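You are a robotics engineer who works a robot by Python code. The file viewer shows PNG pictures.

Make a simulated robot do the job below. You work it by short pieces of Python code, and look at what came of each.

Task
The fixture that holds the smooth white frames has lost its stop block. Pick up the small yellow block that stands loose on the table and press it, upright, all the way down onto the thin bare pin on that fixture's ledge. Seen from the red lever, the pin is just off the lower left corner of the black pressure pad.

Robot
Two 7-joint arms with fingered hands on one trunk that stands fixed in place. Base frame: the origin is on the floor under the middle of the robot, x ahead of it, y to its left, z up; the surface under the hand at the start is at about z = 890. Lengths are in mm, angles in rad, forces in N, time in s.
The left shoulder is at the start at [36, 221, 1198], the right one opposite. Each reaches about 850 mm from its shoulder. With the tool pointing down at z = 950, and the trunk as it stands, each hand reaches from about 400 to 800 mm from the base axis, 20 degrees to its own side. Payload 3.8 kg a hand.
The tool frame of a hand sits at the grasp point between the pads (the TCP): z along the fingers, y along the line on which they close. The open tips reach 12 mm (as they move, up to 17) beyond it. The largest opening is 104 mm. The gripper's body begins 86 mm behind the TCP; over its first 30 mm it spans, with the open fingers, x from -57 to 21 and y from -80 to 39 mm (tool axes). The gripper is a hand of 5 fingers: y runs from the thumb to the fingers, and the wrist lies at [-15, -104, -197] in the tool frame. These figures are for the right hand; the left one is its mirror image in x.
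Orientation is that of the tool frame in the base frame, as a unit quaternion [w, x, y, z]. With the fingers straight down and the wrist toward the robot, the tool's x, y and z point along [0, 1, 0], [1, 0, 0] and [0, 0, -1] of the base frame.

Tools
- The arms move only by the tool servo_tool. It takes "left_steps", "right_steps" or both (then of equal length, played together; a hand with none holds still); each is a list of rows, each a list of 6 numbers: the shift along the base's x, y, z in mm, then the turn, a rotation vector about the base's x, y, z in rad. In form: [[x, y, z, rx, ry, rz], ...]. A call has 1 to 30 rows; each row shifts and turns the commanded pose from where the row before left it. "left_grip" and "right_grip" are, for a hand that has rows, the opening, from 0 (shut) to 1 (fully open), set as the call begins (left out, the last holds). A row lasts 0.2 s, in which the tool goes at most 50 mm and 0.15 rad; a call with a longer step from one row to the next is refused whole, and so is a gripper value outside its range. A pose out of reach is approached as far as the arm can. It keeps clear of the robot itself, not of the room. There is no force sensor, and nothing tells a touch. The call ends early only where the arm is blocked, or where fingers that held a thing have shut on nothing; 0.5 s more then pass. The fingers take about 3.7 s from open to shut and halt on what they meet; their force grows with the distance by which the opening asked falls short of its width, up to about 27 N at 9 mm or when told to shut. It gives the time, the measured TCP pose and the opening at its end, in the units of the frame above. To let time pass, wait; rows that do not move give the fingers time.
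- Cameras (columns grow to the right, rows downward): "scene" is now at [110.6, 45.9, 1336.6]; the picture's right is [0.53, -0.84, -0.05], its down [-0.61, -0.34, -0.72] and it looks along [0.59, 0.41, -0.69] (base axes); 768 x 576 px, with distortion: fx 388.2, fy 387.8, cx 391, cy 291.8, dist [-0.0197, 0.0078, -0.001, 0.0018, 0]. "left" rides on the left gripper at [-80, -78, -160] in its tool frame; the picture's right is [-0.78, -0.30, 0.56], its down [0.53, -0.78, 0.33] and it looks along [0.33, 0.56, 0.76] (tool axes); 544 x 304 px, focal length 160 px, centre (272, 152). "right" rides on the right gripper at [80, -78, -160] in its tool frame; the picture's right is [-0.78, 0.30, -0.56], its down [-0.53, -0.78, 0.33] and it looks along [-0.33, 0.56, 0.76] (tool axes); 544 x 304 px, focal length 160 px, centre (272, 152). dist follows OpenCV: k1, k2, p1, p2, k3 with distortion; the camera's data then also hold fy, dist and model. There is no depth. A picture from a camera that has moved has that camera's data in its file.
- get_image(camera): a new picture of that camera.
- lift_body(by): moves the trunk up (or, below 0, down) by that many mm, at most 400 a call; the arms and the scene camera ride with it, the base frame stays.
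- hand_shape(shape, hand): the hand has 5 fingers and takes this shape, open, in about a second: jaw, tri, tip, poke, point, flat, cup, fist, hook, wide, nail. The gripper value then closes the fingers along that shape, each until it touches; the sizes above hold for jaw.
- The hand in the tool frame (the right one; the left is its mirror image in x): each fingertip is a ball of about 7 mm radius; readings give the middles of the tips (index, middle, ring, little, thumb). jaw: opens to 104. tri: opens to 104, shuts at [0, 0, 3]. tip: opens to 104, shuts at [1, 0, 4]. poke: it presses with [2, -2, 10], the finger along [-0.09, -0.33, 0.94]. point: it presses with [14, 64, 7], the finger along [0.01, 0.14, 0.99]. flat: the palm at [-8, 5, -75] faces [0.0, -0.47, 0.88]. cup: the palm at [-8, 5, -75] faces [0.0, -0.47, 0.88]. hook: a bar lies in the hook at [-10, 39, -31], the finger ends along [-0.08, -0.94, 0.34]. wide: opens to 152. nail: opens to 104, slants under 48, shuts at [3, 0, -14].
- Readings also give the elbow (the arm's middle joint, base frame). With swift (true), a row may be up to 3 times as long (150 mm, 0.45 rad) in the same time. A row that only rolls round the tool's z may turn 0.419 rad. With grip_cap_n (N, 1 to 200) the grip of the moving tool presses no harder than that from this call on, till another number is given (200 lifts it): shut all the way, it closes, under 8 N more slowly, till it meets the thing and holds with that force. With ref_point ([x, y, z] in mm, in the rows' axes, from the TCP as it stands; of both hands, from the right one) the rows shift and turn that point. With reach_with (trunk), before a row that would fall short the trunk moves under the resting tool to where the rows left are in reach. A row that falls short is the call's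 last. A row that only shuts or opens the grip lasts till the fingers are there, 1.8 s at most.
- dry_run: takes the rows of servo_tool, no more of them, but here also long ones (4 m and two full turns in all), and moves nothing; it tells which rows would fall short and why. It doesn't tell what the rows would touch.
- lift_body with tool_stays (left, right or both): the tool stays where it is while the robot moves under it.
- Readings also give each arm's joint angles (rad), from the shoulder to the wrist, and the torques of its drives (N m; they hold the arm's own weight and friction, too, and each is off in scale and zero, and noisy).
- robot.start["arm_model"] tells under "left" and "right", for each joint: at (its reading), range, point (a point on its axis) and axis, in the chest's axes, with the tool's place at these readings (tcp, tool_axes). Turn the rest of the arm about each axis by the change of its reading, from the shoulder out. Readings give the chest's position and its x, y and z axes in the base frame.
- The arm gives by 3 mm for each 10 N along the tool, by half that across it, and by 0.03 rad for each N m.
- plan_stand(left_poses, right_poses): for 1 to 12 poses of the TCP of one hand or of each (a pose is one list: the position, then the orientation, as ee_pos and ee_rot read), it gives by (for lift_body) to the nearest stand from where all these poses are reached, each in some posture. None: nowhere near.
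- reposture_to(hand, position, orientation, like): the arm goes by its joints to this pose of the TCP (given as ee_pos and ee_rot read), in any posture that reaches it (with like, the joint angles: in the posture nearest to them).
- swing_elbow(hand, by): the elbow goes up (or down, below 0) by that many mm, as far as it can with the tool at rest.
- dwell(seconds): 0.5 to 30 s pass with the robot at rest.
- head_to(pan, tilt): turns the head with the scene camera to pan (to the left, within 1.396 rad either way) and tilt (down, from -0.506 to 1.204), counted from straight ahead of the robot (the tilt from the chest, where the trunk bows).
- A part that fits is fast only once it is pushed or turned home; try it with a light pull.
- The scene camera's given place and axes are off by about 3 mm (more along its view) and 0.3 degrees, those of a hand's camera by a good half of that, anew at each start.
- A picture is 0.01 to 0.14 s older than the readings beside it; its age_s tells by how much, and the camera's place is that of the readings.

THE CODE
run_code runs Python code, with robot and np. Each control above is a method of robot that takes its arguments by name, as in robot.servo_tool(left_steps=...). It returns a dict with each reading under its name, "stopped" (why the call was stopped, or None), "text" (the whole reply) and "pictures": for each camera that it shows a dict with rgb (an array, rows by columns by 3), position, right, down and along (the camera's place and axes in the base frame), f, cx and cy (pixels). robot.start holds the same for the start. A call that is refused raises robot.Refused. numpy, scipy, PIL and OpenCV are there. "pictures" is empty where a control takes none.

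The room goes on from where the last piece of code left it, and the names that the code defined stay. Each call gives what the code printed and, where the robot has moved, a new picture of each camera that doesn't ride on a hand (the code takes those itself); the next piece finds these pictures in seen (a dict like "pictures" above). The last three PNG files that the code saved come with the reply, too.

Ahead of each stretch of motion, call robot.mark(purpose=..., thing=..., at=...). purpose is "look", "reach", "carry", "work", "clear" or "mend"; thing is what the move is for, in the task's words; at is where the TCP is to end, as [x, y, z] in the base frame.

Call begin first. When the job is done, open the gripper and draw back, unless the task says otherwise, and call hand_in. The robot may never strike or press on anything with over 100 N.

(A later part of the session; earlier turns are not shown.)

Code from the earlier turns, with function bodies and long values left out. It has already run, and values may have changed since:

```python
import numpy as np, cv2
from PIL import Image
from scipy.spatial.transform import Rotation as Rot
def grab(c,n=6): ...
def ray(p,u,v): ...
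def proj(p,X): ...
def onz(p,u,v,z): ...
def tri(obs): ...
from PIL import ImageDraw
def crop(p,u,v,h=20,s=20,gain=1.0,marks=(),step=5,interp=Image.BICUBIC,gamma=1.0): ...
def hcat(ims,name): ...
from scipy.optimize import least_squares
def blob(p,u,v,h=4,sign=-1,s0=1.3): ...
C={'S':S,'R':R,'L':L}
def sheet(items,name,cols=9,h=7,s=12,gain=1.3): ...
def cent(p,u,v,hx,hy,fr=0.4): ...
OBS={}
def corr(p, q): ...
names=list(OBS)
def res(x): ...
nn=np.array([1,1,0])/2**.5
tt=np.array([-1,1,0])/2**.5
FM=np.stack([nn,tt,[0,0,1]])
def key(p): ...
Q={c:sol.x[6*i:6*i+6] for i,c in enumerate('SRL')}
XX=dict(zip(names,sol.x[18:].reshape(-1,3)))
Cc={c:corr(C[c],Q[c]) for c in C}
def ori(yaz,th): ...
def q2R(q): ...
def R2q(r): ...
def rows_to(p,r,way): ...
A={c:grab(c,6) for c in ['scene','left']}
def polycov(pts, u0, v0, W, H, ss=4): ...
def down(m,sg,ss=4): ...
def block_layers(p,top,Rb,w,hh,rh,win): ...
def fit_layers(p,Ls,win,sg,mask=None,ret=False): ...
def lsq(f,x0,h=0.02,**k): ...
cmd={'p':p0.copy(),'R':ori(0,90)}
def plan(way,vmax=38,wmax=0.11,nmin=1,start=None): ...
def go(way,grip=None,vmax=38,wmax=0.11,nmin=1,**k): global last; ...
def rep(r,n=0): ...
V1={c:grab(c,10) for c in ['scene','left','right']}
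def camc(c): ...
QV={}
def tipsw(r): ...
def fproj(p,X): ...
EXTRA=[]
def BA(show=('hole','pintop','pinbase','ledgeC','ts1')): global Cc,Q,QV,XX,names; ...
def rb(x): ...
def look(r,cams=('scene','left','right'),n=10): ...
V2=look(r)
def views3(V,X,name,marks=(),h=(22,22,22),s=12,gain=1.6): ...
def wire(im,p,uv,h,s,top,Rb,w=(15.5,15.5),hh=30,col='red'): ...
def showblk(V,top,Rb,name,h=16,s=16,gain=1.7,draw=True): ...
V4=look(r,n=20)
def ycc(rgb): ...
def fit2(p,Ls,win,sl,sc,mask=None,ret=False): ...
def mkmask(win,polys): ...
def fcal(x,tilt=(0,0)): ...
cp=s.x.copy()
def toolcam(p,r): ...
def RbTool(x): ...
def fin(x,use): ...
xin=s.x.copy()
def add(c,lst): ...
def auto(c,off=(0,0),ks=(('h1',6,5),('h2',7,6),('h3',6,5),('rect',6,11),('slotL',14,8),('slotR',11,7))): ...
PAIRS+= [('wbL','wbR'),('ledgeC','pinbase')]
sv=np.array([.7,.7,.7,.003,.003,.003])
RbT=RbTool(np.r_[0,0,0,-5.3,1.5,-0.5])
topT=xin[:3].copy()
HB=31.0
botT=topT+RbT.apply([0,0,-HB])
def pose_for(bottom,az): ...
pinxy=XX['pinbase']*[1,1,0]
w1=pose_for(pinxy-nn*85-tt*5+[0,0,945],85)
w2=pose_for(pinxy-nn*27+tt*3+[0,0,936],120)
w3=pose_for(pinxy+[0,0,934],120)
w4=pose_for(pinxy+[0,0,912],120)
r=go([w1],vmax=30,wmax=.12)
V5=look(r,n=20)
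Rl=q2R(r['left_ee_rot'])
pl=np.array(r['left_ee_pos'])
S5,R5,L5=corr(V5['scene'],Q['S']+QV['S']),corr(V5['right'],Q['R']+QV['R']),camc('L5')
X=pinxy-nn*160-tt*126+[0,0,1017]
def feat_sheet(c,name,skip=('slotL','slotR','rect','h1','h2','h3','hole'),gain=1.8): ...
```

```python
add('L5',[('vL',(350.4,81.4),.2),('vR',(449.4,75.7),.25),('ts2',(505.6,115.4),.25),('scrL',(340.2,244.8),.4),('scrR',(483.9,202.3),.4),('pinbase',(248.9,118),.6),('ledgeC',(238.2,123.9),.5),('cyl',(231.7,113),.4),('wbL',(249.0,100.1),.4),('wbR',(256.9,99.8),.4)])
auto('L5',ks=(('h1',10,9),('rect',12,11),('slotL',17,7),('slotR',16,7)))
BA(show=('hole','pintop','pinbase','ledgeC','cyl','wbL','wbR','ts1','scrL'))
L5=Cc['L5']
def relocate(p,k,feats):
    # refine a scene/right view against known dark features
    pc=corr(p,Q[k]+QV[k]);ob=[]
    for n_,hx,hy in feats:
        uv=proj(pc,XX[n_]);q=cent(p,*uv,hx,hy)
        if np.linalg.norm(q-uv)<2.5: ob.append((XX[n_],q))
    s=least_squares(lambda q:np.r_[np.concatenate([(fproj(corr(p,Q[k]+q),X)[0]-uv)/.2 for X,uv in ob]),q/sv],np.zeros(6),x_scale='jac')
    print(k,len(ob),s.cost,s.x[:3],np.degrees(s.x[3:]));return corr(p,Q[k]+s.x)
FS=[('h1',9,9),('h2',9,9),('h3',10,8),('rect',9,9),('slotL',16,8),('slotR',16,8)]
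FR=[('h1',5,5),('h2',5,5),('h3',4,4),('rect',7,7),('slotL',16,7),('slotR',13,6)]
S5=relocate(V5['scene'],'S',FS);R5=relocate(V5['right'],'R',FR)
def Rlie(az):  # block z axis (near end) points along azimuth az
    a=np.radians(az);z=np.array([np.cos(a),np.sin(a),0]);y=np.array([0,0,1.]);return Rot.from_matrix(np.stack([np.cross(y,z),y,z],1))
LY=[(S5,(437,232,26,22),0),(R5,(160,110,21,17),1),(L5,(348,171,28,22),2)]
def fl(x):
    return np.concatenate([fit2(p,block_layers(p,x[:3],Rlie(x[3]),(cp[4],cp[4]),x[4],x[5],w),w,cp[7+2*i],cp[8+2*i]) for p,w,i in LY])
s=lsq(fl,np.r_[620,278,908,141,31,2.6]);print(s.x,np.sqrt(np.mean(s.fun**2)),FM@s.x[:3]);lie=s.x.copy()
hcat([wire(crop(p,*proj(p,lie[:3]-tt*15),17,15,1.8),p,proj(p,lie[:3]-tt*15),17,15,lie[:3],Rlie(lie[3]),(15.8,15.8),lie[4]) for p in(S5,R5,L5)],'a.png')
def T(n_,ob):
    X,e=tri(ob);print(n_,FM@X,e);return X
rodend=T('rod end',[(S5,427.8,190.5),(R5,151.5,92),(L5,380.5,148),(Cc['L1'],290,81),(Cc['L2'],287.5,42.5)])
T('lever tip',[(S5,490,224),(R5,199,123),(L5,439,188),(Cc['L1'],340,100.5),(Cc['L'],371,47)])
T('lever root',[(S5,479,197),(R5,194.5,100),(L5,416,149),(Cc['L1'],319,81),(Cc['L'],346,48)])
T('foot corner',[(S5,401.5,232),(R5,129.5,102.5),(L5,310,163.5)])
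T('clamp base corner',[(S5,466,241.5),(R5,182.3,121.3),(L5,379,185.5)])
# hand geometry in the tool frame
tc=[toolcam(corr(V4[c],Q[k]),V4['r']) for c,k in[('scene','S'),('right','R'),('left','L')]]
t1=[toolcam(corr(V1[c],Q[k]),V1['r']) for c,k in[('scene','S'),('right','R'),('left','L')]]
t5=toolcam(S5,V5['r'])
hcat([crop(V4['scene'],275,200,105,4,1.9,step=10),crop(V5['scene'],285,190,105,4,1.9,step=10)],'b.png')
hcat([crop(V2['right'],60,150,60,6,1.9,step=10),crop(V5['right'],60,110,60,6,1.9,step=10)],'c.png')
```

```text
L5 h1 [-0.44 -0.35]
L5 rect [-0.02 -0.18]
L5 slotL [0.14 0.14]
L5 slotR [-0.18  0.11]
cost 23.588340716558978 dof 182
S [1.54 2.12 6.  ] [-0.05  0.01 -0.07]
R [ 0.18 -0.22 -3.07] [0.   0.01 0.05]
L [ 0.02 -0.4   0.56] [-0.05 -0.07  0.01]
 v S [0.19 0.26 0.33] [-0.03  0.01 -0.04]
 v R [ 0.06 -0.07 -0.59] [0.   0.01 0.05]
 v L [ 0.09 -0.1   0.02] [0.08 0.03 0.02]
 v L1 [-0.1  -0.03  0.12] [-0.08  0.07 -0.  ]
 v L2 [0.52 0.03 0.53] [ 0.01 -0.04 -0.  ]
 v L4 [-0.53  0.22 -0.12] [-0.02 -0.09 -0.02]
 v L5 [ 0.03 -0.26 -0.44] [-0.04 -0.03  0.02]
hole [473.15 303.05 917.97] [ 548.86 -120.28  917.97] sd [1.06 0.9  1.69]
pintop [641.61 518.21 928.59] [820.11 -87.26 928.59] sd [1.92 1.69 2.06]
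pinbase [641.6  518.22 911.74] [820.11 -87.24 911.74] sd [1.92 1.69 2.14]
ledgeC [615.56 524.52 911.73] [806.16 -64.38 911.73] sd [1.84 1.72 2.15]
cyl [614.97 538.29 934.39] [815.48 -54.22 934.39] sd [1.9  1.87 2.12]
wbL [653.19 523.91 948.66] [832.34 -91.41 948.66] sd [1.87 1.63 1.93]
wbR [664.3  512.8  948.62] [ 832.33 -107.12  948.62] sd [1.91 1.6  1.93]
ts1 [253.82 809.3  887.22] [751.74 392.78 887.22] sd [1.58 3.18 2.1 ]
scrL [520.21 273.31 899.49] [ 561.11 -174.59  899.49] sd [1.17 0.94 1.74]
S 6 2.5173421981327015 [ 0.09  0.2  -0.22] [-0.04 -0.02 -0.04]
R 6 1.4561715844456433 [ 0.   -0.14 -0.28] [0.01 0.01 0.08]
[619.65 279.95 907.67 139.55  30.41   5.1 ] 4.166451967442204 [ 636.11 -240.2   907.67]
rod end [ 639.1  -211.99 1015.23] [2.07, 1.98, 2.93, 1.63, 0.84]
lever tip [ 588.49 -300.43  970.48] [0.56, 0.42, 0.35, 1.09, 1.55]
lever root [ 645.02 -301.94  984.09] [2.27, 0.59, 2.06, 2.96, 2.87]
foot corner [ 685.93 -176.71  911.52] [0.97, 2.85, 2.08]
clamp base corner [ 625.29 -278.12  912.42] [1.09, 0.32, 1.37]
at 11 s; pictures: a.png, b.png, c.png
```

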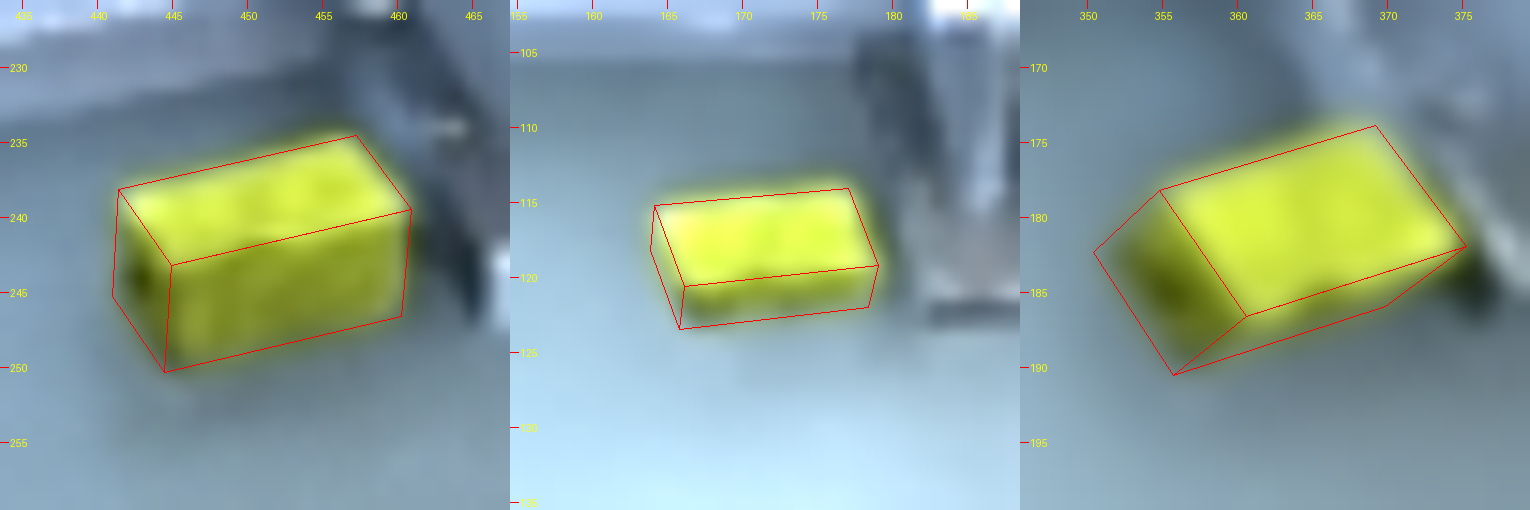

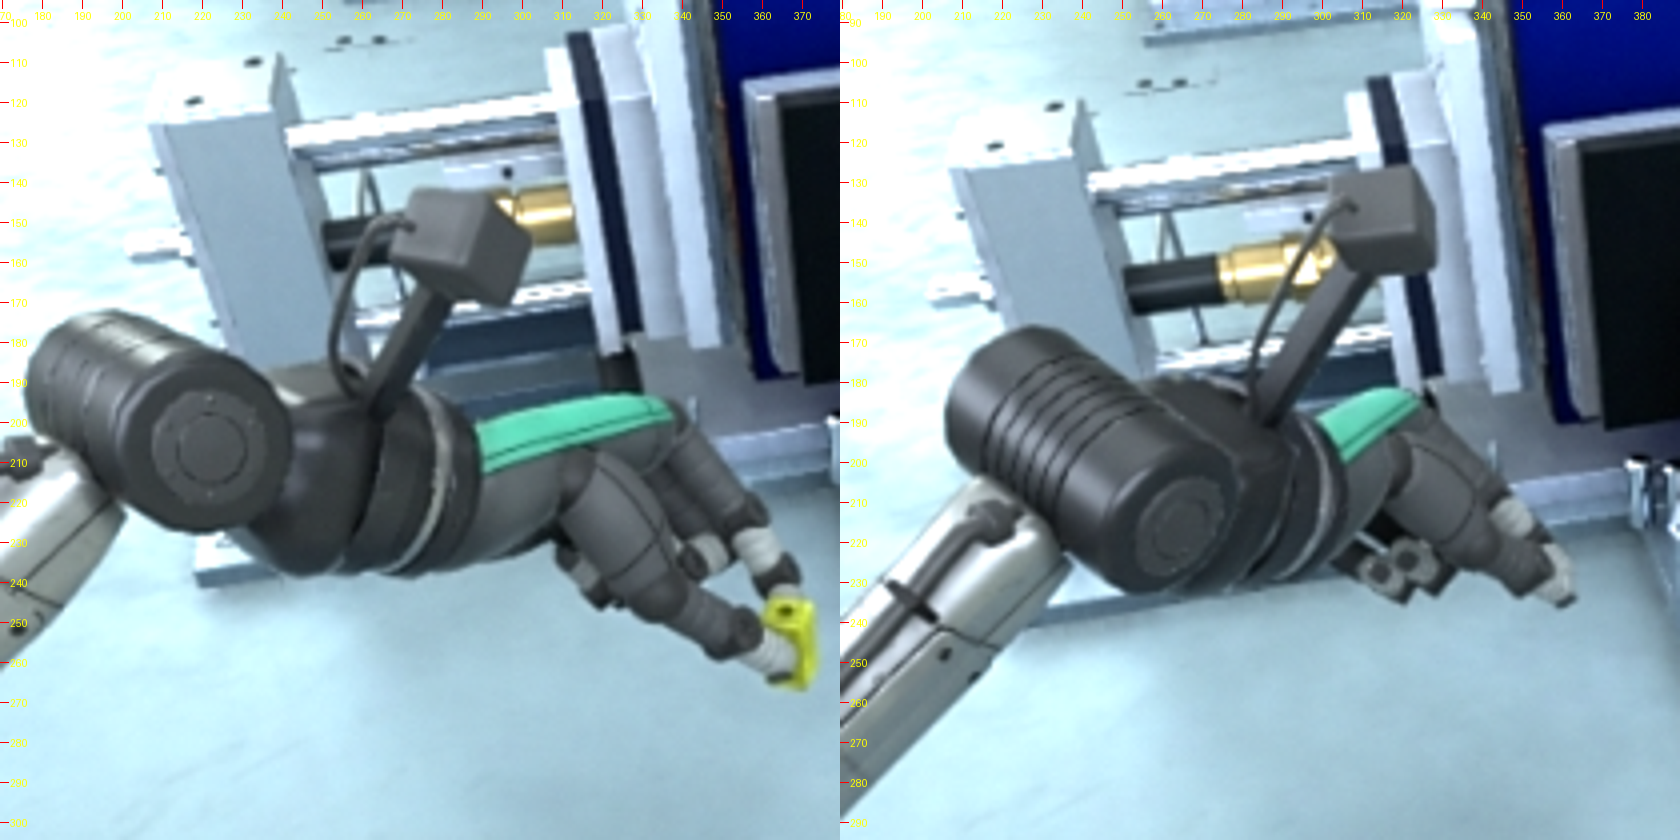

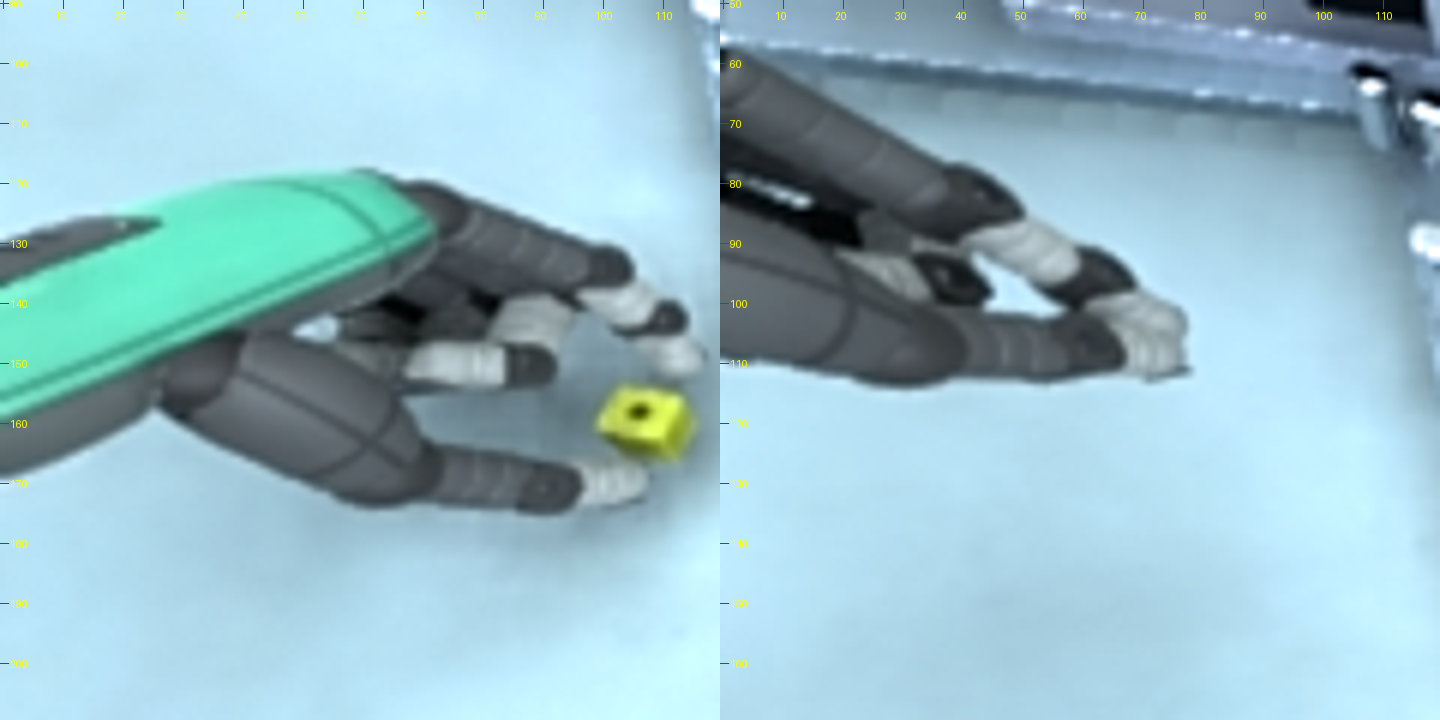

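```python
def hand_spheres(op=16):
    d=(op-16)/2
    ch=[[((0,14.5+d,3.7),7.7),((0,25+d*.9,-11),8.5),((-2,34+d*.6,-31),9.5),((-5,31,-72),11)],
    [((0,-15-d,3.3),8),((0,-21-d*.9,-15),9),((-1,-33-d*.6,-45),13),((-3,-30,-85),17)],
    [((10,-3.4,-42.6),7.5),((10,11,-30),8.5),((11,33,-31),9.5),((12,31,-72),11)],
    [((24.6,-8,-50),7.5),((26,5,-36),8.5),((27,27,-36),9.5),((29,29,-76),11)],
    [((36.6,-8,-55.7),7),((39,4,-44),8),((41,22,-46),9),((46,23,-82),11)],
    [((-5,26,-78),17),((-3,-15,-95),20),((10,-50,-125),27)],
    [((42,20,-84),15),((37,-15,-98),20),((18,-50,-125),27)],
    [((15,-58,-136),29),((15,-78,-162),31),((15,-104,-197),48)],
    [((-8,-78,-160),7),((-80,-82,-165),7)],[((-84,-85,-170),22),((-84,-85,-171),22)]]
    out=[]
    for ci,c in enumerate(ch):
        for (a,ra),(b,rb_) in zip(c,c[1:]):
            for u in np.linspace(0,1,6): out.append(np.r_[np.array(a)*(1-u)+np.array(b)*u,ra*(1-u)+rb_*u,ci])
    return np.array(out)
HN=['index','thumb','middle','ring','little','palmI','palmL','wrist','bracket','camera']
def overlay(p,r,op,uv,h,s,gain=1.9):
    im=crop(p,*uv,h,s,gain,step=10);d=ImageDraw.Draw(im);pt=toolcam(p,r);o=np.round(uv)-h
    for sp in hand_spheres(op)[np.arange(len(hand_spheres()))%6%5==0]:
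        v=sp[:3]-pt['position'];e1=np.cross(v,[1,0,0.]);e1/=np.linalg.norm(e1);e2=np.cross(v,e1);e2/=np.linalg.norm(e2)
        an=np.linspace(0,2*np.pi,24)
        q=(fproj(pt,sp[:3]+sp[3]*(np.outer(np.cos(an),e1)+np.outer(np.sin(an),e2)))-o+.5)*s
        d.line([tuple(x) for x in q],fill=['red','orange','blue','magenta','yellow'][int(sp[4])%5])
    return im
hcat([overlay(corr(V4['scene'],Q['S']),V4['r'],14,(320,215),60,6),overlay(S5,V5['r'],0,(320,205),60,6)],'b1.png')
hcat([overlay(corr(V2['right'],Q['R']),V2['r'],30,(60,150),60,6),overlay(corr(A['scene'],Q['S']),robot.start,104,(130,90),90,4)],'b2.png')
Image.fromarray(np.vstack([np.array(Image.open(c+'.png')) for c in['b1','b2']])).save('b.png')
pn,pt_,pz=FM@XX['pinbase']
BOX={'table':([300,-900,800],[1500,900,887.3]),'baseplate':([545,-475,880],[790,-158,899.8]),'base2':([790,-700,880],[1000,170,898]),
'foot':([686,-420,890],[721,-176,913]),'vplate':([720,-420,900],[735,-175,1042.5]),'clampbase':([623,-335,890],[700,-276,913]),'clamp':([635,-320,900],[720,-285,985]),
'ledge':([pn-14,-600,890],[1000,pt_+23,pz]),'whitebar':([pn+12.2,pt_-20,pz+37],[950,pt_-4,1118]),'grey2':([pn+26,pt_-26,pz+33],[950,pt_+41,1072]),
'pad':([pn-17,-520,935],[900,pt_-55,1077]),'padback':([pn-1,-520,930],[900,pt_-45,1077]),'blue':([pn+29,-520,pz],[950,pt_-36,1130]),'column':([pn,pt_+160,890],[950,pt_+235,1090])}
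CAP={'rod':([648,-212,1015],[720,-212,1015],11),'flange':([716,-212,1015],[720,-212,1015],24),'lever':([592,-301,971],[645,-302,984],11),
'post1':([pn-49,pt_-67.6,890],[pn-49,pt_-67.6,933],6),'post2':([pn-58.6,pt_-83,890],[pn-58.6,pt_-83,932],6),'post3':([pn-122,pt_-74.7,890],[pn-122,pt_-74.7,936],6)}
def clear(p,Rr,op=16,top=5,skip=(),pr=True):
    sp=hand_spheres(op);W=(np.array(p)+Rr.apply(sp[:,:3]))@FM.T;D={}
    for k,(lo,hi) in BOX.items():
        q=np.maximum(np.array(lo)-W,W-np.array(hi));D[k]=np.linalg.norm(np.maximum(q,0),axis=1)+np.minimum(q.max(1),0)
    for k,(a,b,rr) in CAP.items():
        a=np.array(a,float);e=np.array(b)-a;u=np.clip((W-a)@e/(e@e),0,1);D[k]=np.linalg.norm(W-a-np.outer(u,e),axis=1)-rr
    c=FM@XX['cyl'];q=np.c_[np.linalg.norm(W[:,1:]-c[1:],axis=1)-10.8,c[0]-W[:,0]];D['stud']=np.linalg.norm(np.maximum(q,0),axis=1)+np.minimum(q.max(1),0)
    out=[]
    for k,d in D.items():
        if k in skip: continue
        d=d-sp[:,3]
        for ci in range(len(HN)):out.append((round(float(d[sp[:,4]==ci].min()),1),k,HN[ci]))
    return sorted(out)[:top]
axl=Rlie(lie[3]).apply([0,0,1])
for th in[40,45,48,52]:
    Rp=ori(lie[3]-90,th);pp=lie[:3]-axl*8+[0,0,1]-Rp.apply([0,0,3.5])
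    print('pick',th,clear(pp,Rp,32))
    for az in[-25,-35,-45]:
        Rq=ori(az,90+th)
        for zz in[44,28,22]:
            pq=XX['pinbase']+[0,0,zz]-Rq.apply([0,0,3.5]);print('   place',az,zz,clear(pq,Rq,16,4))
```

```text
pick 40 [(0.3, 'baseplate', 'little'), (1.0, 'baseplate', 'index'), (1.0, 'baseplate', 'thumb'), (4.1, 'baseplate', 'ring'), (10.0, 'foot', 'index')]
   place -25 44 [(-3.9, 'whitebar', 'little'), (-0.6, 'whitebar', 'index'), (-0.2, 'padback', 'middle'), (0.2, 'whitebar', 'ring')]
   place -25 28 [(-3.9, 'whitebar', 'little'), (-0.2, 'padback', 'middle'), (0.2, 'whitebar', 'ring'), (1.0, 'stud', 'thumb')]
   place -25 22 [(-3.9, 'whitebar', 'little'), (-0.2, 'padback', 'middle'), (0.2, 'stud', 'thumb'), (0.2, 'whitebar', 'ring')]
   place -35 44 [(-0.0, 'whitebar', 'little'), (1.9, 'whitebar', 'index'), (2.7, 'padback', 'middle'), (4.1, 'whitebar', 'ring')]
   place -35 28 [(-0.0, 'whitebar', 'little'), (0.3, 'stud', 'thumb'), (2.7, 'padback', 'middle'), (4.1, 'whitebar', 'ring')]
   place -35 22 [(-1.3, 'stud', 'thumb'), (-0.0, 'whitebar', 'little'), (2.7, 'padback', 'middle'), (4.1, 'whitebar', 'ring')]
   place -45 44 [(3.8, 'whitebar', 'little'), (4.4, 'whitebar', 'index'), (8.0, 'padback', 'middle'), (8.0, 'whitebar', 'ring')]
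   place -45 28 [(-0.2, 'stud', 'thumb'), (3.8, 'whitebar', 'little'), (7.4, 'whitebar', 'index'), (8.0, 'padback', 'middle')]
   place -45 22 [(-2.8, 'stud', 'thumb'), (3.8, 'whitebar', 'little'), (8.0, 'padback', 'middle'), (8.0, 'whitebar', 'ring')]
pick 45 [(1.0, 'baseplate', 'index'), (1.0, 'baseplate', 'thumb'), (5.9, 'baseplate', 'little'), (8.2, 'baseplate', 'ring'), (10.4, 'foot', 'index')]
   place -25 44 [(-0.6, 'padback', 'middle'), (-0.6, 'whitebar', 'index'), (1.7, 'whitebar', 'little'), (2.3, 'padback', 'index')]
   place -25 28 [(-0.6, 'padback', 'middle'), (1.0, 'stud', 'thumb'), (1.7, 'whitebar', 'little'), (2.3, 'padback', 'index')]
   place -25 22 [(-0.6, 'padback', 'middle'), (0.2, 'stud', 'thumb'), (1.7, 'whitebar', 'little'), (2.3, 'padback', 'index')]
   place -35 44 [(1.8, 'whitebar', 'index'), (4.1, 'padback', 'middle'), (5.6, 'whitebar', 'little'), (7.6, 'padback', 'ring')]
   place -35 28 [(0.3, 'stud', 'thumb'), (4.1, 'padback', 'middle'), (5.4, 'whitebar', 'index'), (5.6, 'whitebar', 'little')]
   place -35 22 [(-1.3, 'stud', 'thumb'), (4.1, 'padback', 'middle'), (5.6, 'whitebar', 'little'), (7.6, 'padback', 'ring')]
   place -45 44 [(4.4, 'whitebar', 'index'), (9.2, 'stud', 'thumb'), (9.3, 'whitebar', 'little'), (10.1, 'padback', 'ring')]
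   place -45 28 [(-0.3, 'stud', 'thumb'), (7.4, 'whitebar', 'index'), (9.3, 'whitebar', 'little'), (10.1, 'padback', 'ring')]
   place -45 22 [(-2.9, 'stud', 'thumb'), (9.3, 'whitebar', 'little'), (10.1, 'padback', 'ring'), (10.2, 'padback', 'middle')]
pick 48 [(1.0, 'baseplate', 'index'), (1.0, 'baseplate', 'thumb'), (9.2, 'baseplate', 'little'), (10.5, 'foot', 'index'), (10.7, 'baseplate', 'ring')]
   place -25 44 [(-0.6, 'whitebar', 'index'), (-0.3, 'padback', 'middle'), (2.7, 'pad', 'index'), (2.9, 'padback', 'index')]
   place -25 28 [(-0.3, 'padback', 'middle'), (1.0, 'stud', 'thumb'), (2.7, 'pad', 'index'), (2.9, 'padback', 'index')]
   place -25 22 [(-0.3, 'padback', 'middle'), (0.2, 'stud', 'thumb'), (2.7, 'pad', 'index'), (2.9, 'padback', 'index')]
   place -35 44 [(1.8, 'whitebar', 'index'), (5.1, 'padback', 'middle'), (7.7, 'pad', 'index'), (7.8, 'padback', 'ring')]
   place -35 28 [(0.3, 'stud', 'thumb'), (5.1, 'padback', 'middle'), (5.5, 'whitebar', 'index'), (7.7, 'pad', 'index')]
   place -35 22 [(-1.3, 'stud', 'thumb'), (5.1, 'padback', 'middle'), (7.7, 'pad', 'index'), (7.8, 'padback', 'ring')]
   place -45 44 [(4.4, 'whitebar', 'index'), (9.2, 'stud', 'thumb'), (11.2, 'padback', 'ring'), (11.5, 'padback', 'middle')]
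   place -45 28 [(-0.4, 'stud', 'thumb'), (7.4, 'whitebar', 'index'), (11.2, 'padback', 'ring'), (11.5, 'padback', 'middle')]
   place -45 22 [(-2.9, 'stud', 'thumb'), (11.2, 'padback', 'ring'), (11.5, 'padback', 'middle'), (11.5, 'whitebar', 'index')]
pick 52 [(1.0, 'baseplate', 'index'), (1.0, 'baseplate', 'thumb'), (8.7, 'rod', 'palmI'), (10.7, 'foot', 'index'), (13.5, 'table', 'index')]
   place -25 44 [(-0.6, 'whitebar', 'index'), (0.3, 'padback', 'middle'), (2.7, 'pad', 'index'), (3.6, 'padback', 'index')]
   place -25 28 [(0.3, 'padback', 'middle'), (1.0, 'stud', 'thumb'), (2.7, 'pad', 'index'), (3.4, 'whitebar', 'index')]
   place -25 22 [(0.2, 'stud', 'thumb'), (0.3, 'padback', 'middle'), (2.7, 'pad', 'index'), (3.6, 'padback', 'index')]
   place -35 44 [(1.8, 'whitebar', 'index'), (6.6, 'padback', 'middle'), (7.8, 'pad', 'index'), (8.6, 'padback', 'ring')]
   place -35 28 [(0.3, 'stud', 'thumb'), (5.5, 'whitebar', 'index'), (6.6, 'padback', 'middle'), (7.8, 'pad', 'index')]
   place -35 22 [(-1.2, 'stud', 'thumb'), (6.6, 'padback', 'middle'), (7.8, 'pad', 'index'), (8.6, 'padback', 'ring')]
   place -45 44 [(4.3, 'whitebar', 'index'), (9.2, 'stud', 'thumb'), (12.8, 'pad', 'middle'), (13.0, 'padback', 'ring')]
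   place -45 28 [(-0.6, 'stud', 'thumb'), (7.4, 'whitebar', 'index'), (12.8, 'pad', 'middle'), (13.0, 'padback', 'ring')]
   place -45 22 [(-2.9, 'stud', 'thumb'), (11.6, 'whitebar', 'index'), (12.8, 'pad', 'middle'), (13.0, 'padback', 'ring')]
at 11 s; pictures: b1.png, b2.png, b.png
```

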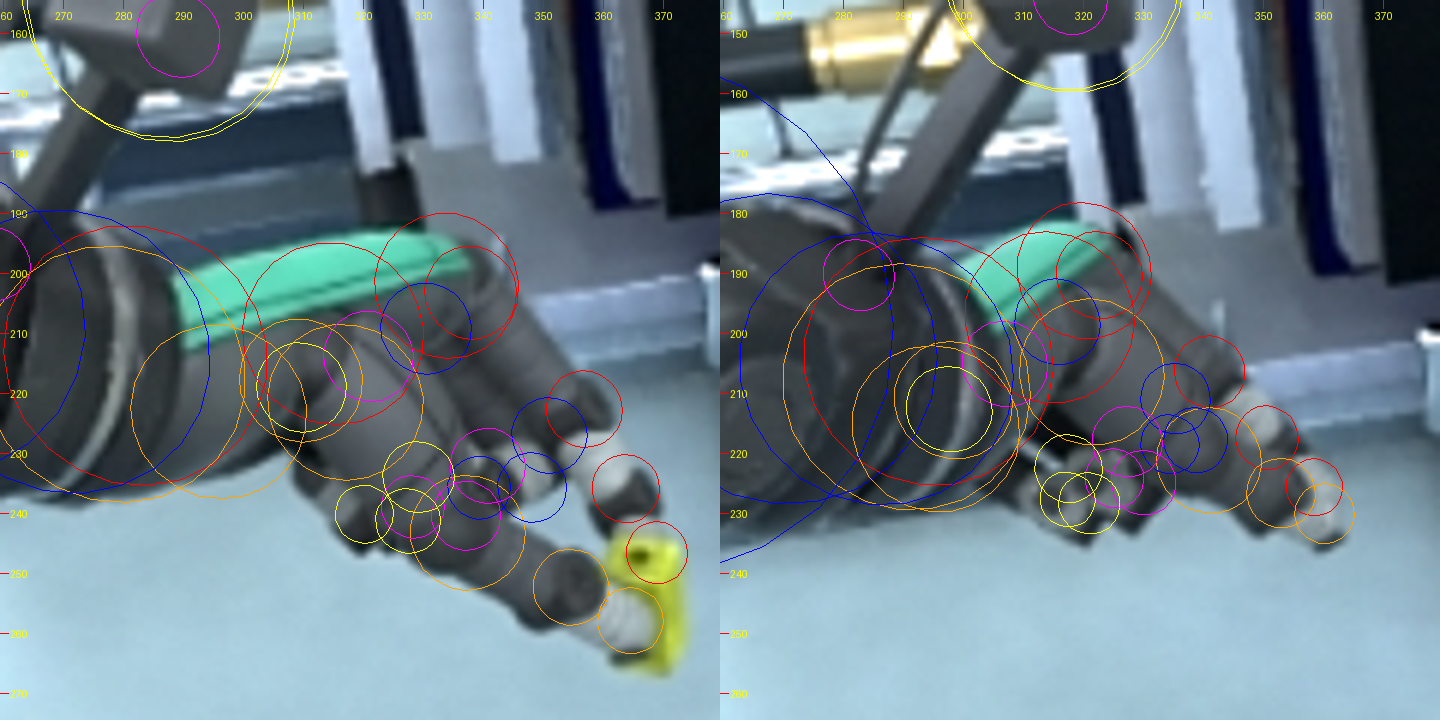

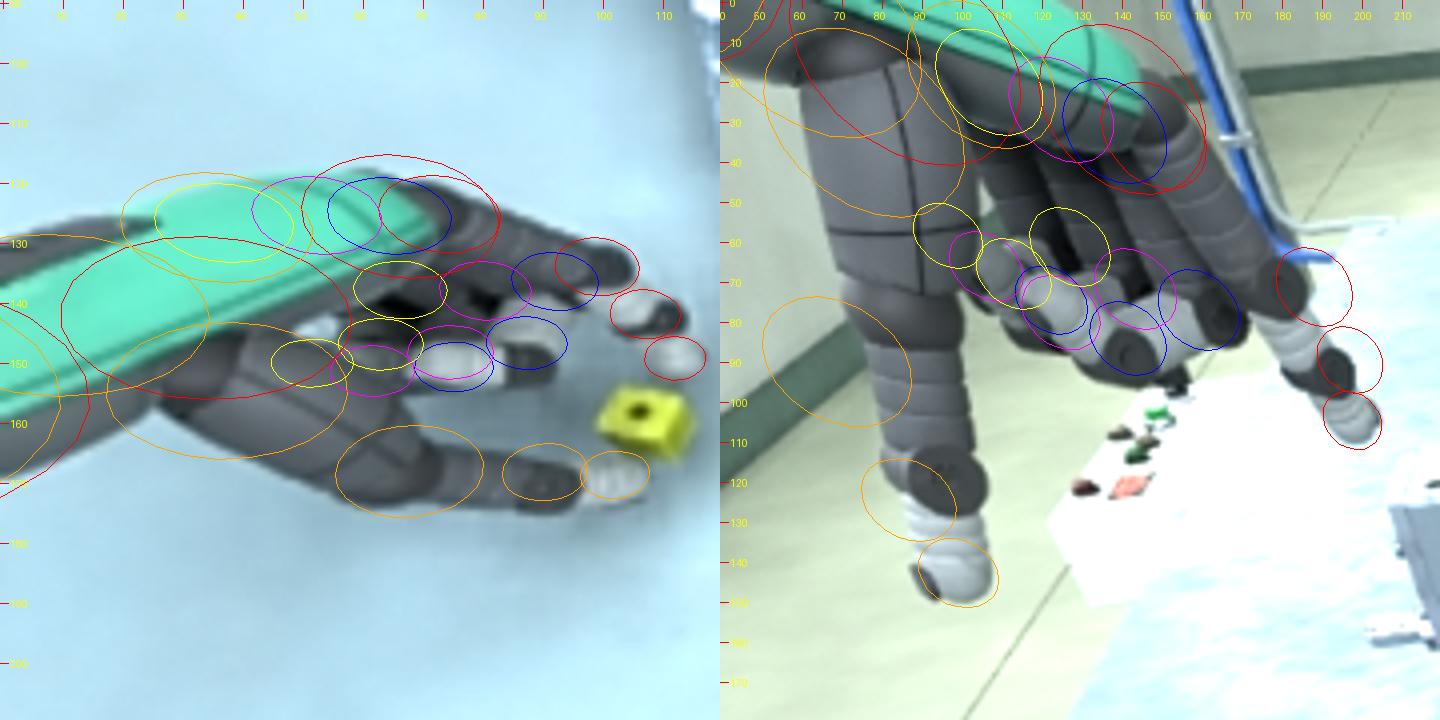

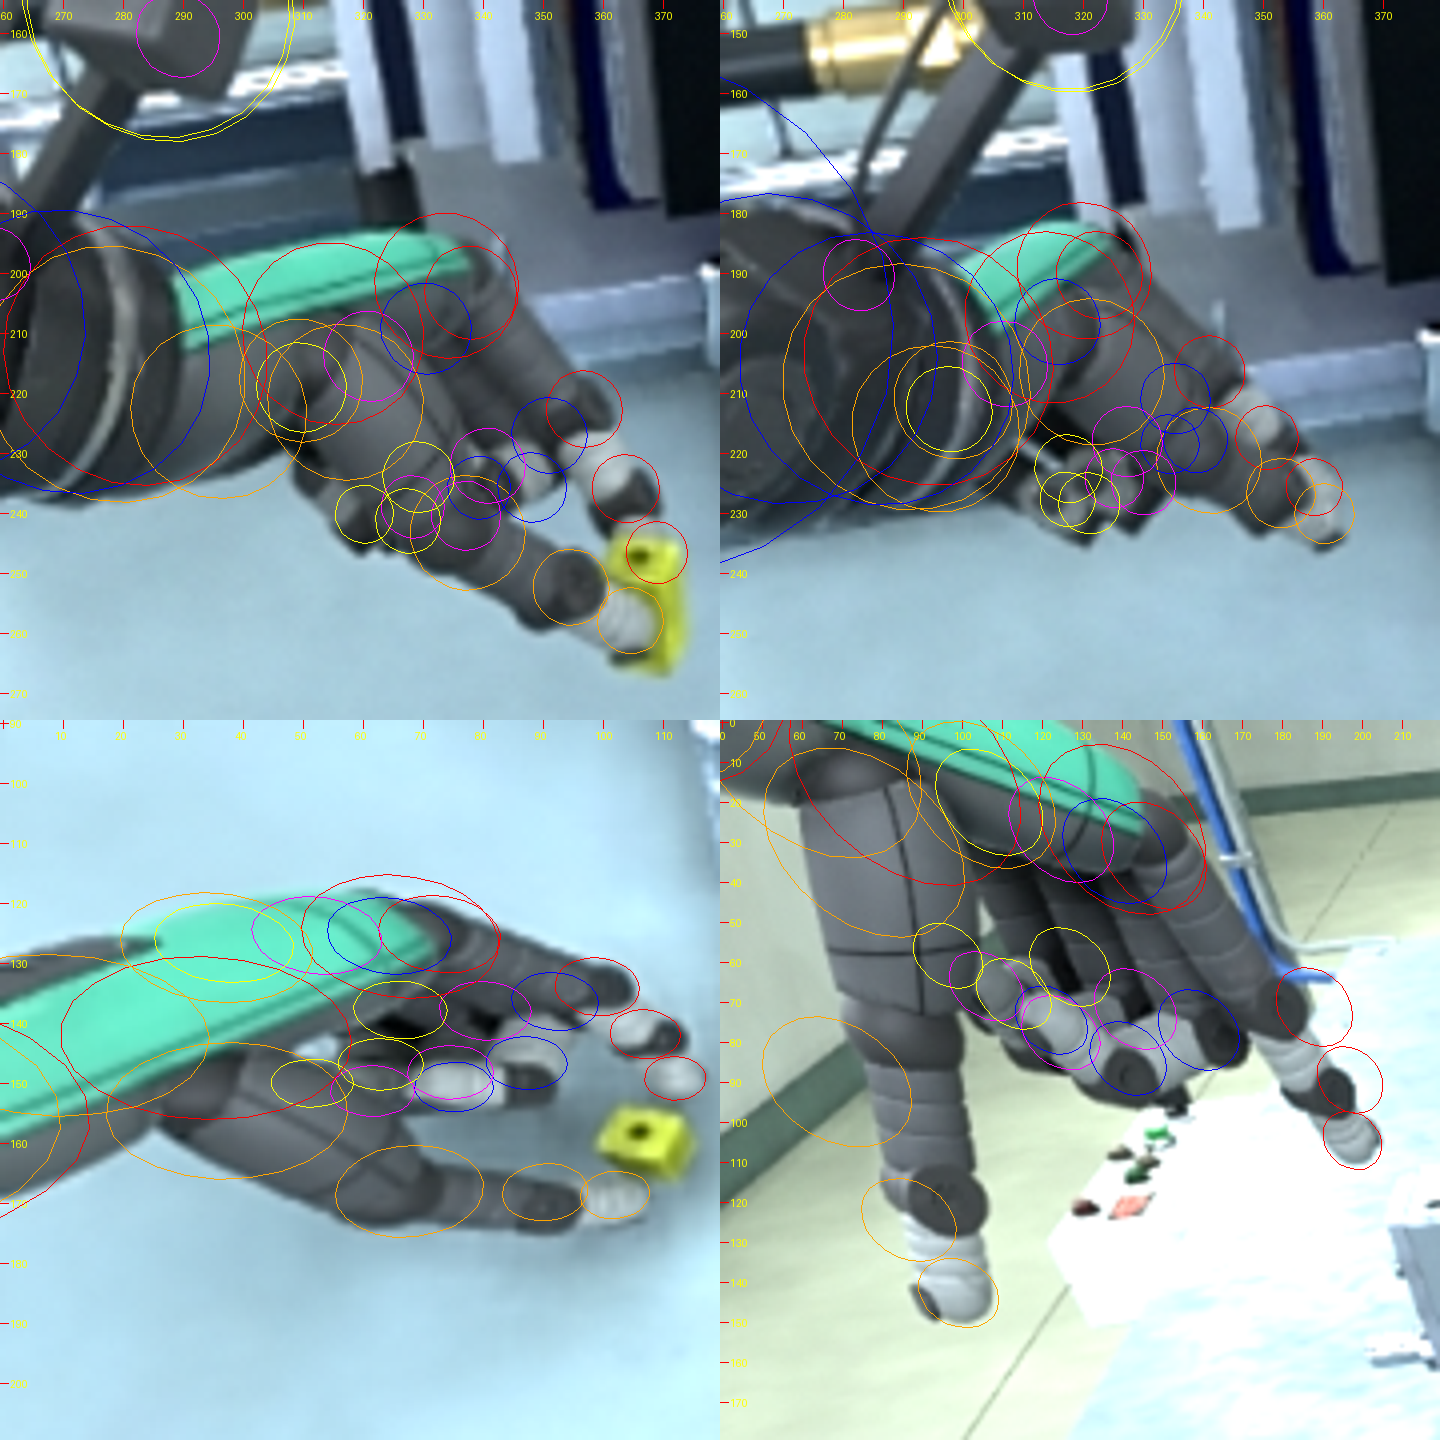

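```python
Lx=grab('left',60);Sx=grab('scene',10)
Y,Cb=ycc(Lx['rgb']);print(np.round(Y[177:193,348:363]).astype(int))
Y,Cb=ycc(Sx['rgb']);print(np.round(Y[237:252,438:449]).astype(int))
hcat([crop(Lx,358,184,10,30,3.0),crop(Sx,446,244,10,30,3.0)],'a.png')
THP=48;Rp=ori(lie[3]-90,THP);pp=lie[:3]-axl*8+[0,0,1]-Rp.apply([0,0,3.5])
Rq=ori(-43,90+THP);pq=XX['pinbase']+[0,0,46]
pre=pp+axl*45+[0,0,30]
way=[(pp+axl*110+[0,0,50],Rp),(pre,Rp),(pp,Rp),(pre,Rp),(pp+axl*130+[0,0,50],Rp),(pq-nn*130+tt*10,ori(0,95)),(pq-nn*50,Rq),(pq,Rq),(pq-[0,0,20],Rq)]
print(robot.dry_run(left_steps=rows_to(cmd['p'],cmd['R'],way))['text'])
for w in way:print(FM@w[0],clear(*w,24,3))
print(FM@cmd['p'])
```

```text
[[ 79  78  77  75  74  72  71  73  78  84  90  97 103 108 110]
 [ 80  78  77  75  74  72  73  81  95 106 112 114 116 118 117]
 [ 81  79  77  76  74  72  74  84 101 117 121 120 119 119 118]
 [ 81  80  78  76  73  71  72  79  95 114 122 122 119 119 119]
 [ 81  80  78  74  69  67  69  74  83 101 116 121 119 119 119]
 [ 81  80  78  71  62  58  62  68  72  84 104 117 118 117 116]
 [ 82  80  77  70  60  54  53  56  61  70  90 108 114 113 111]
 [ 83  81  78  73  64  56  47  44  50  58  73  93 107 110 109]
 [ 83  81  79  75  68  60  50  41  42  51  61  78  96 108 110]
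 [ 84  81  78  75  71  65  57  47  44  50  57  66  83  99 103]
 [ 85  82  79  76  73  69  63  57  53  54  55  58  69  81  83]
 [ 86  83  80  77  74  72  68  61  54  53  54  57  65  70  69]
 [ 87  84  81  78  76  74  71  64  55  53  57  63  68  68  66]
 [ 88  86  83  80  78  76  74  70  64  62  64  67  68  67  66]
 [ 89  87  85  82  79  77  76  75  74  73  72  71  69  68  68]
 [ 91  89  87  84  81  79  77  77  78  78  76  73  71  70  70]]
[[ 73  74  75  74  73  74  76  78  82  92  99]
 [ 77  77  77  78  90 102 106 106 111 118 119]
 [ 78  78  76  80 109 132 129 121 118 121 122]
 [ 79  78  77  77  94 124 125 121 118 120 120]
 [ 79  79  78  74  71  90 109 116 114 112 112]
 [ 80  80  80  77  65  66  89 111 110 106 105]
 [ 82  81  81  76  58  50  74  96  98  91  81]
 [ 83  81  81  73  48  33  57  68  74  74  71]
 [ 83  81  80  71  54  40  50  58  69  73  71]
 [ 84  81  79  74  59  52  53  58  73  77  71]
 [ 83  80  77  75  67  56  53  59  74  77  68]
 [ 83  80  76  74  70  60  52  56  72  74  66]
 [ 84  81  77  74  71  66  54  50  64  67  65]
 [ 85  81  78  75  73  72  64  54  59  64  64]
 [ 86  83  80  76  74  74  73  70  67  67  66]]
every row is in reach
left fingertips at the last pose, as now bent (base frame): [[643.0, 516.0, 934.0], [616.0, 498.0, 977.0], [617.0, 504.0, 995.0], [618.0, 507.0, 1008.0], [638.0, 524.0, 937.0]]
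[ 627.85 -136.19  961.27] [(47.8, 'post3', 'index'), (53.7, 'baseplate', 'thumb'), (54.6, 'baseplate', 'index')]
[ 633.   -200.98  941.27] [(25.6, 'post3', 'middle'), (29.0, 'post3', 'ring'), (30.2, 'post3', 'index')]
[ 636.56 -245.84  911.27] [(1.0, 'baseplate', 'index'), (1.0, 'baseplate', 'thumb'), (9.2, 'baseplate', 'little')]
[ 633.   -200.98  941.27] [(25.6, 'post3', 'middle'), (29.0, 'post3', 'ring'), (30.2, 'post3', 'index')]
[ 626.26 -116.25  961.27] [(59.4, 'post3', 'index'), (62.2, 'baseplate', 'thumb'), (63.5, 'table', 'index')]
[690.11 -77.24 957.74] [(56.8, 'vplate', 'palmI'), (58.1, 'post3', 'index'), (58.7, 'vplate', 'index')]
[770.11 -87.24 957.74] [(36.5, 'post1', 'index'), (37.9, 'stud', 'thumb'), (38.8, 'pad', 'index')]
[820.11 -87.24 957.74] [(1.1, 'whitebar', 'index'), (6.5, 'stud', 'thumb'), (8.2, 'padback', 'middle')]
[820.11 -87.24 937.74] [(-5.9, 'stud', 'thumb'), (8.0, 'whitebar', 'index'), (8.2, 'padback', 'middle')]
[638.8  -94.19 972.  ]
at 11 s; pictures: scene, a.png
```

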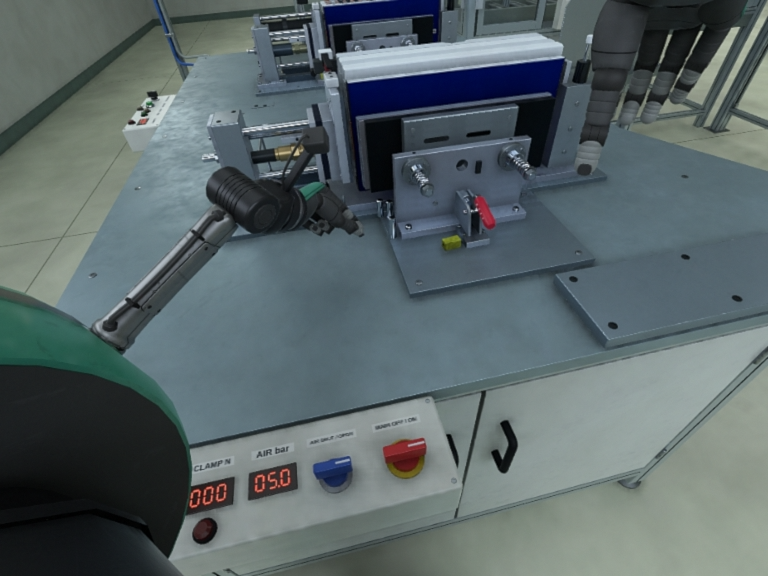

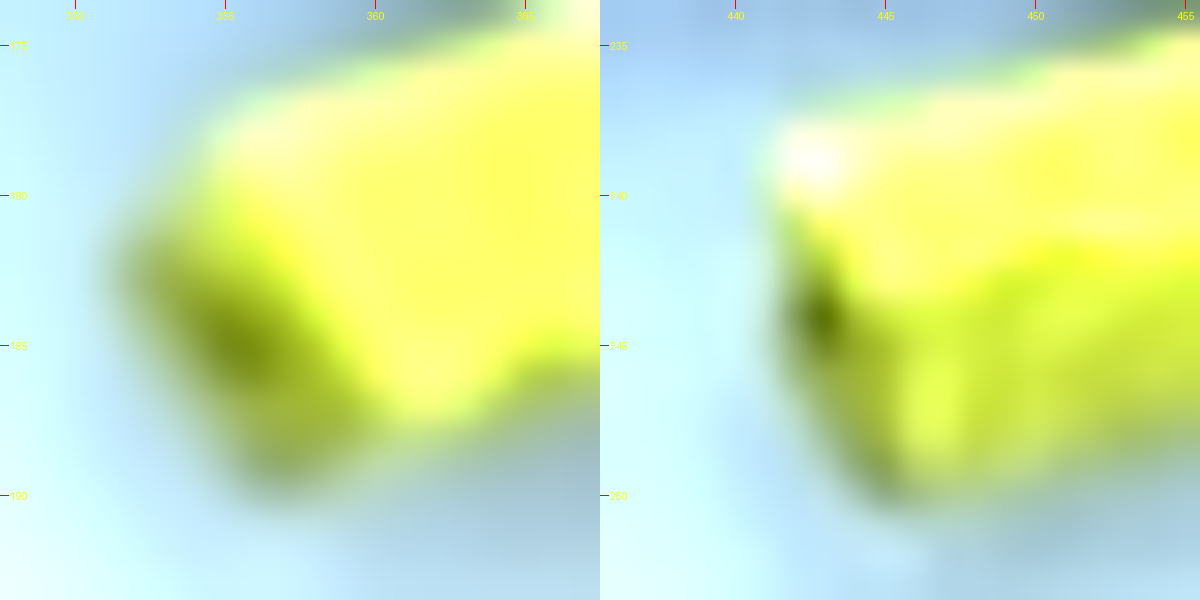

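```python
robot.mark(purpose='mend',thing='small yellow block',at=[float(v) for v in pp.round()])
pre=pp+axl*28+[0,0,22]
r=go([(pre,Rp)],grip=0.29,vmax=22,grip_cap_n=7)
V6=look(r,n=20);C['L6']=V6['left']
views3(V6,lie[:3],'a.png',marks=list(tipsw(r))+[lie[:3]],h=(26,26,26),s=10)
Image.fromarray(V6['left']['rgb'].astype(np.uint8)).resize((1632,912),Image.BICUBIC).save('l.png')
feat_sheet('L6','c.png')
```

```text
rows 8 t 12.7 stopped None pos [600.6, 293.8, 933.4] err [-2.05 -0.65  0.13] roterr deg [-0.12  0.19 -0.22]
 w 33.3 tips [-0.4, 22.9, 3.8] [0.3, -24.2, 3.3] 
 q [0.325, 0.613, -0.15, 1.862, 0.286, -1.101, 1.447] tau [10.42, 4.56, 4.47, 6.2, -0.47, 0.9, -0.06] elbow [118.6, 387.4, 968.9] chest [-3.4, 0.3, 1202.3]
L6 vL [260.37  48.76]
L6 vR [400.46  51.95]
L6 ts2 [486.66 114.02]
L6 scrL [247.69 263.91]
L6 scrR [446.44 211.1 ]
L6 bs [118.51 119.11]
L6 pintop [176.07  97.22]
L6 pinbase [179.51 105.35]
L6 ledgeC [164.13 111.15]
L6 cyl [152.17  96.7 ]
L6 wbL [175.24  82.28]
L6 wbR [185.46  82.09]
at 13 s; pictures: scene, a.png, l.png, c.png
```

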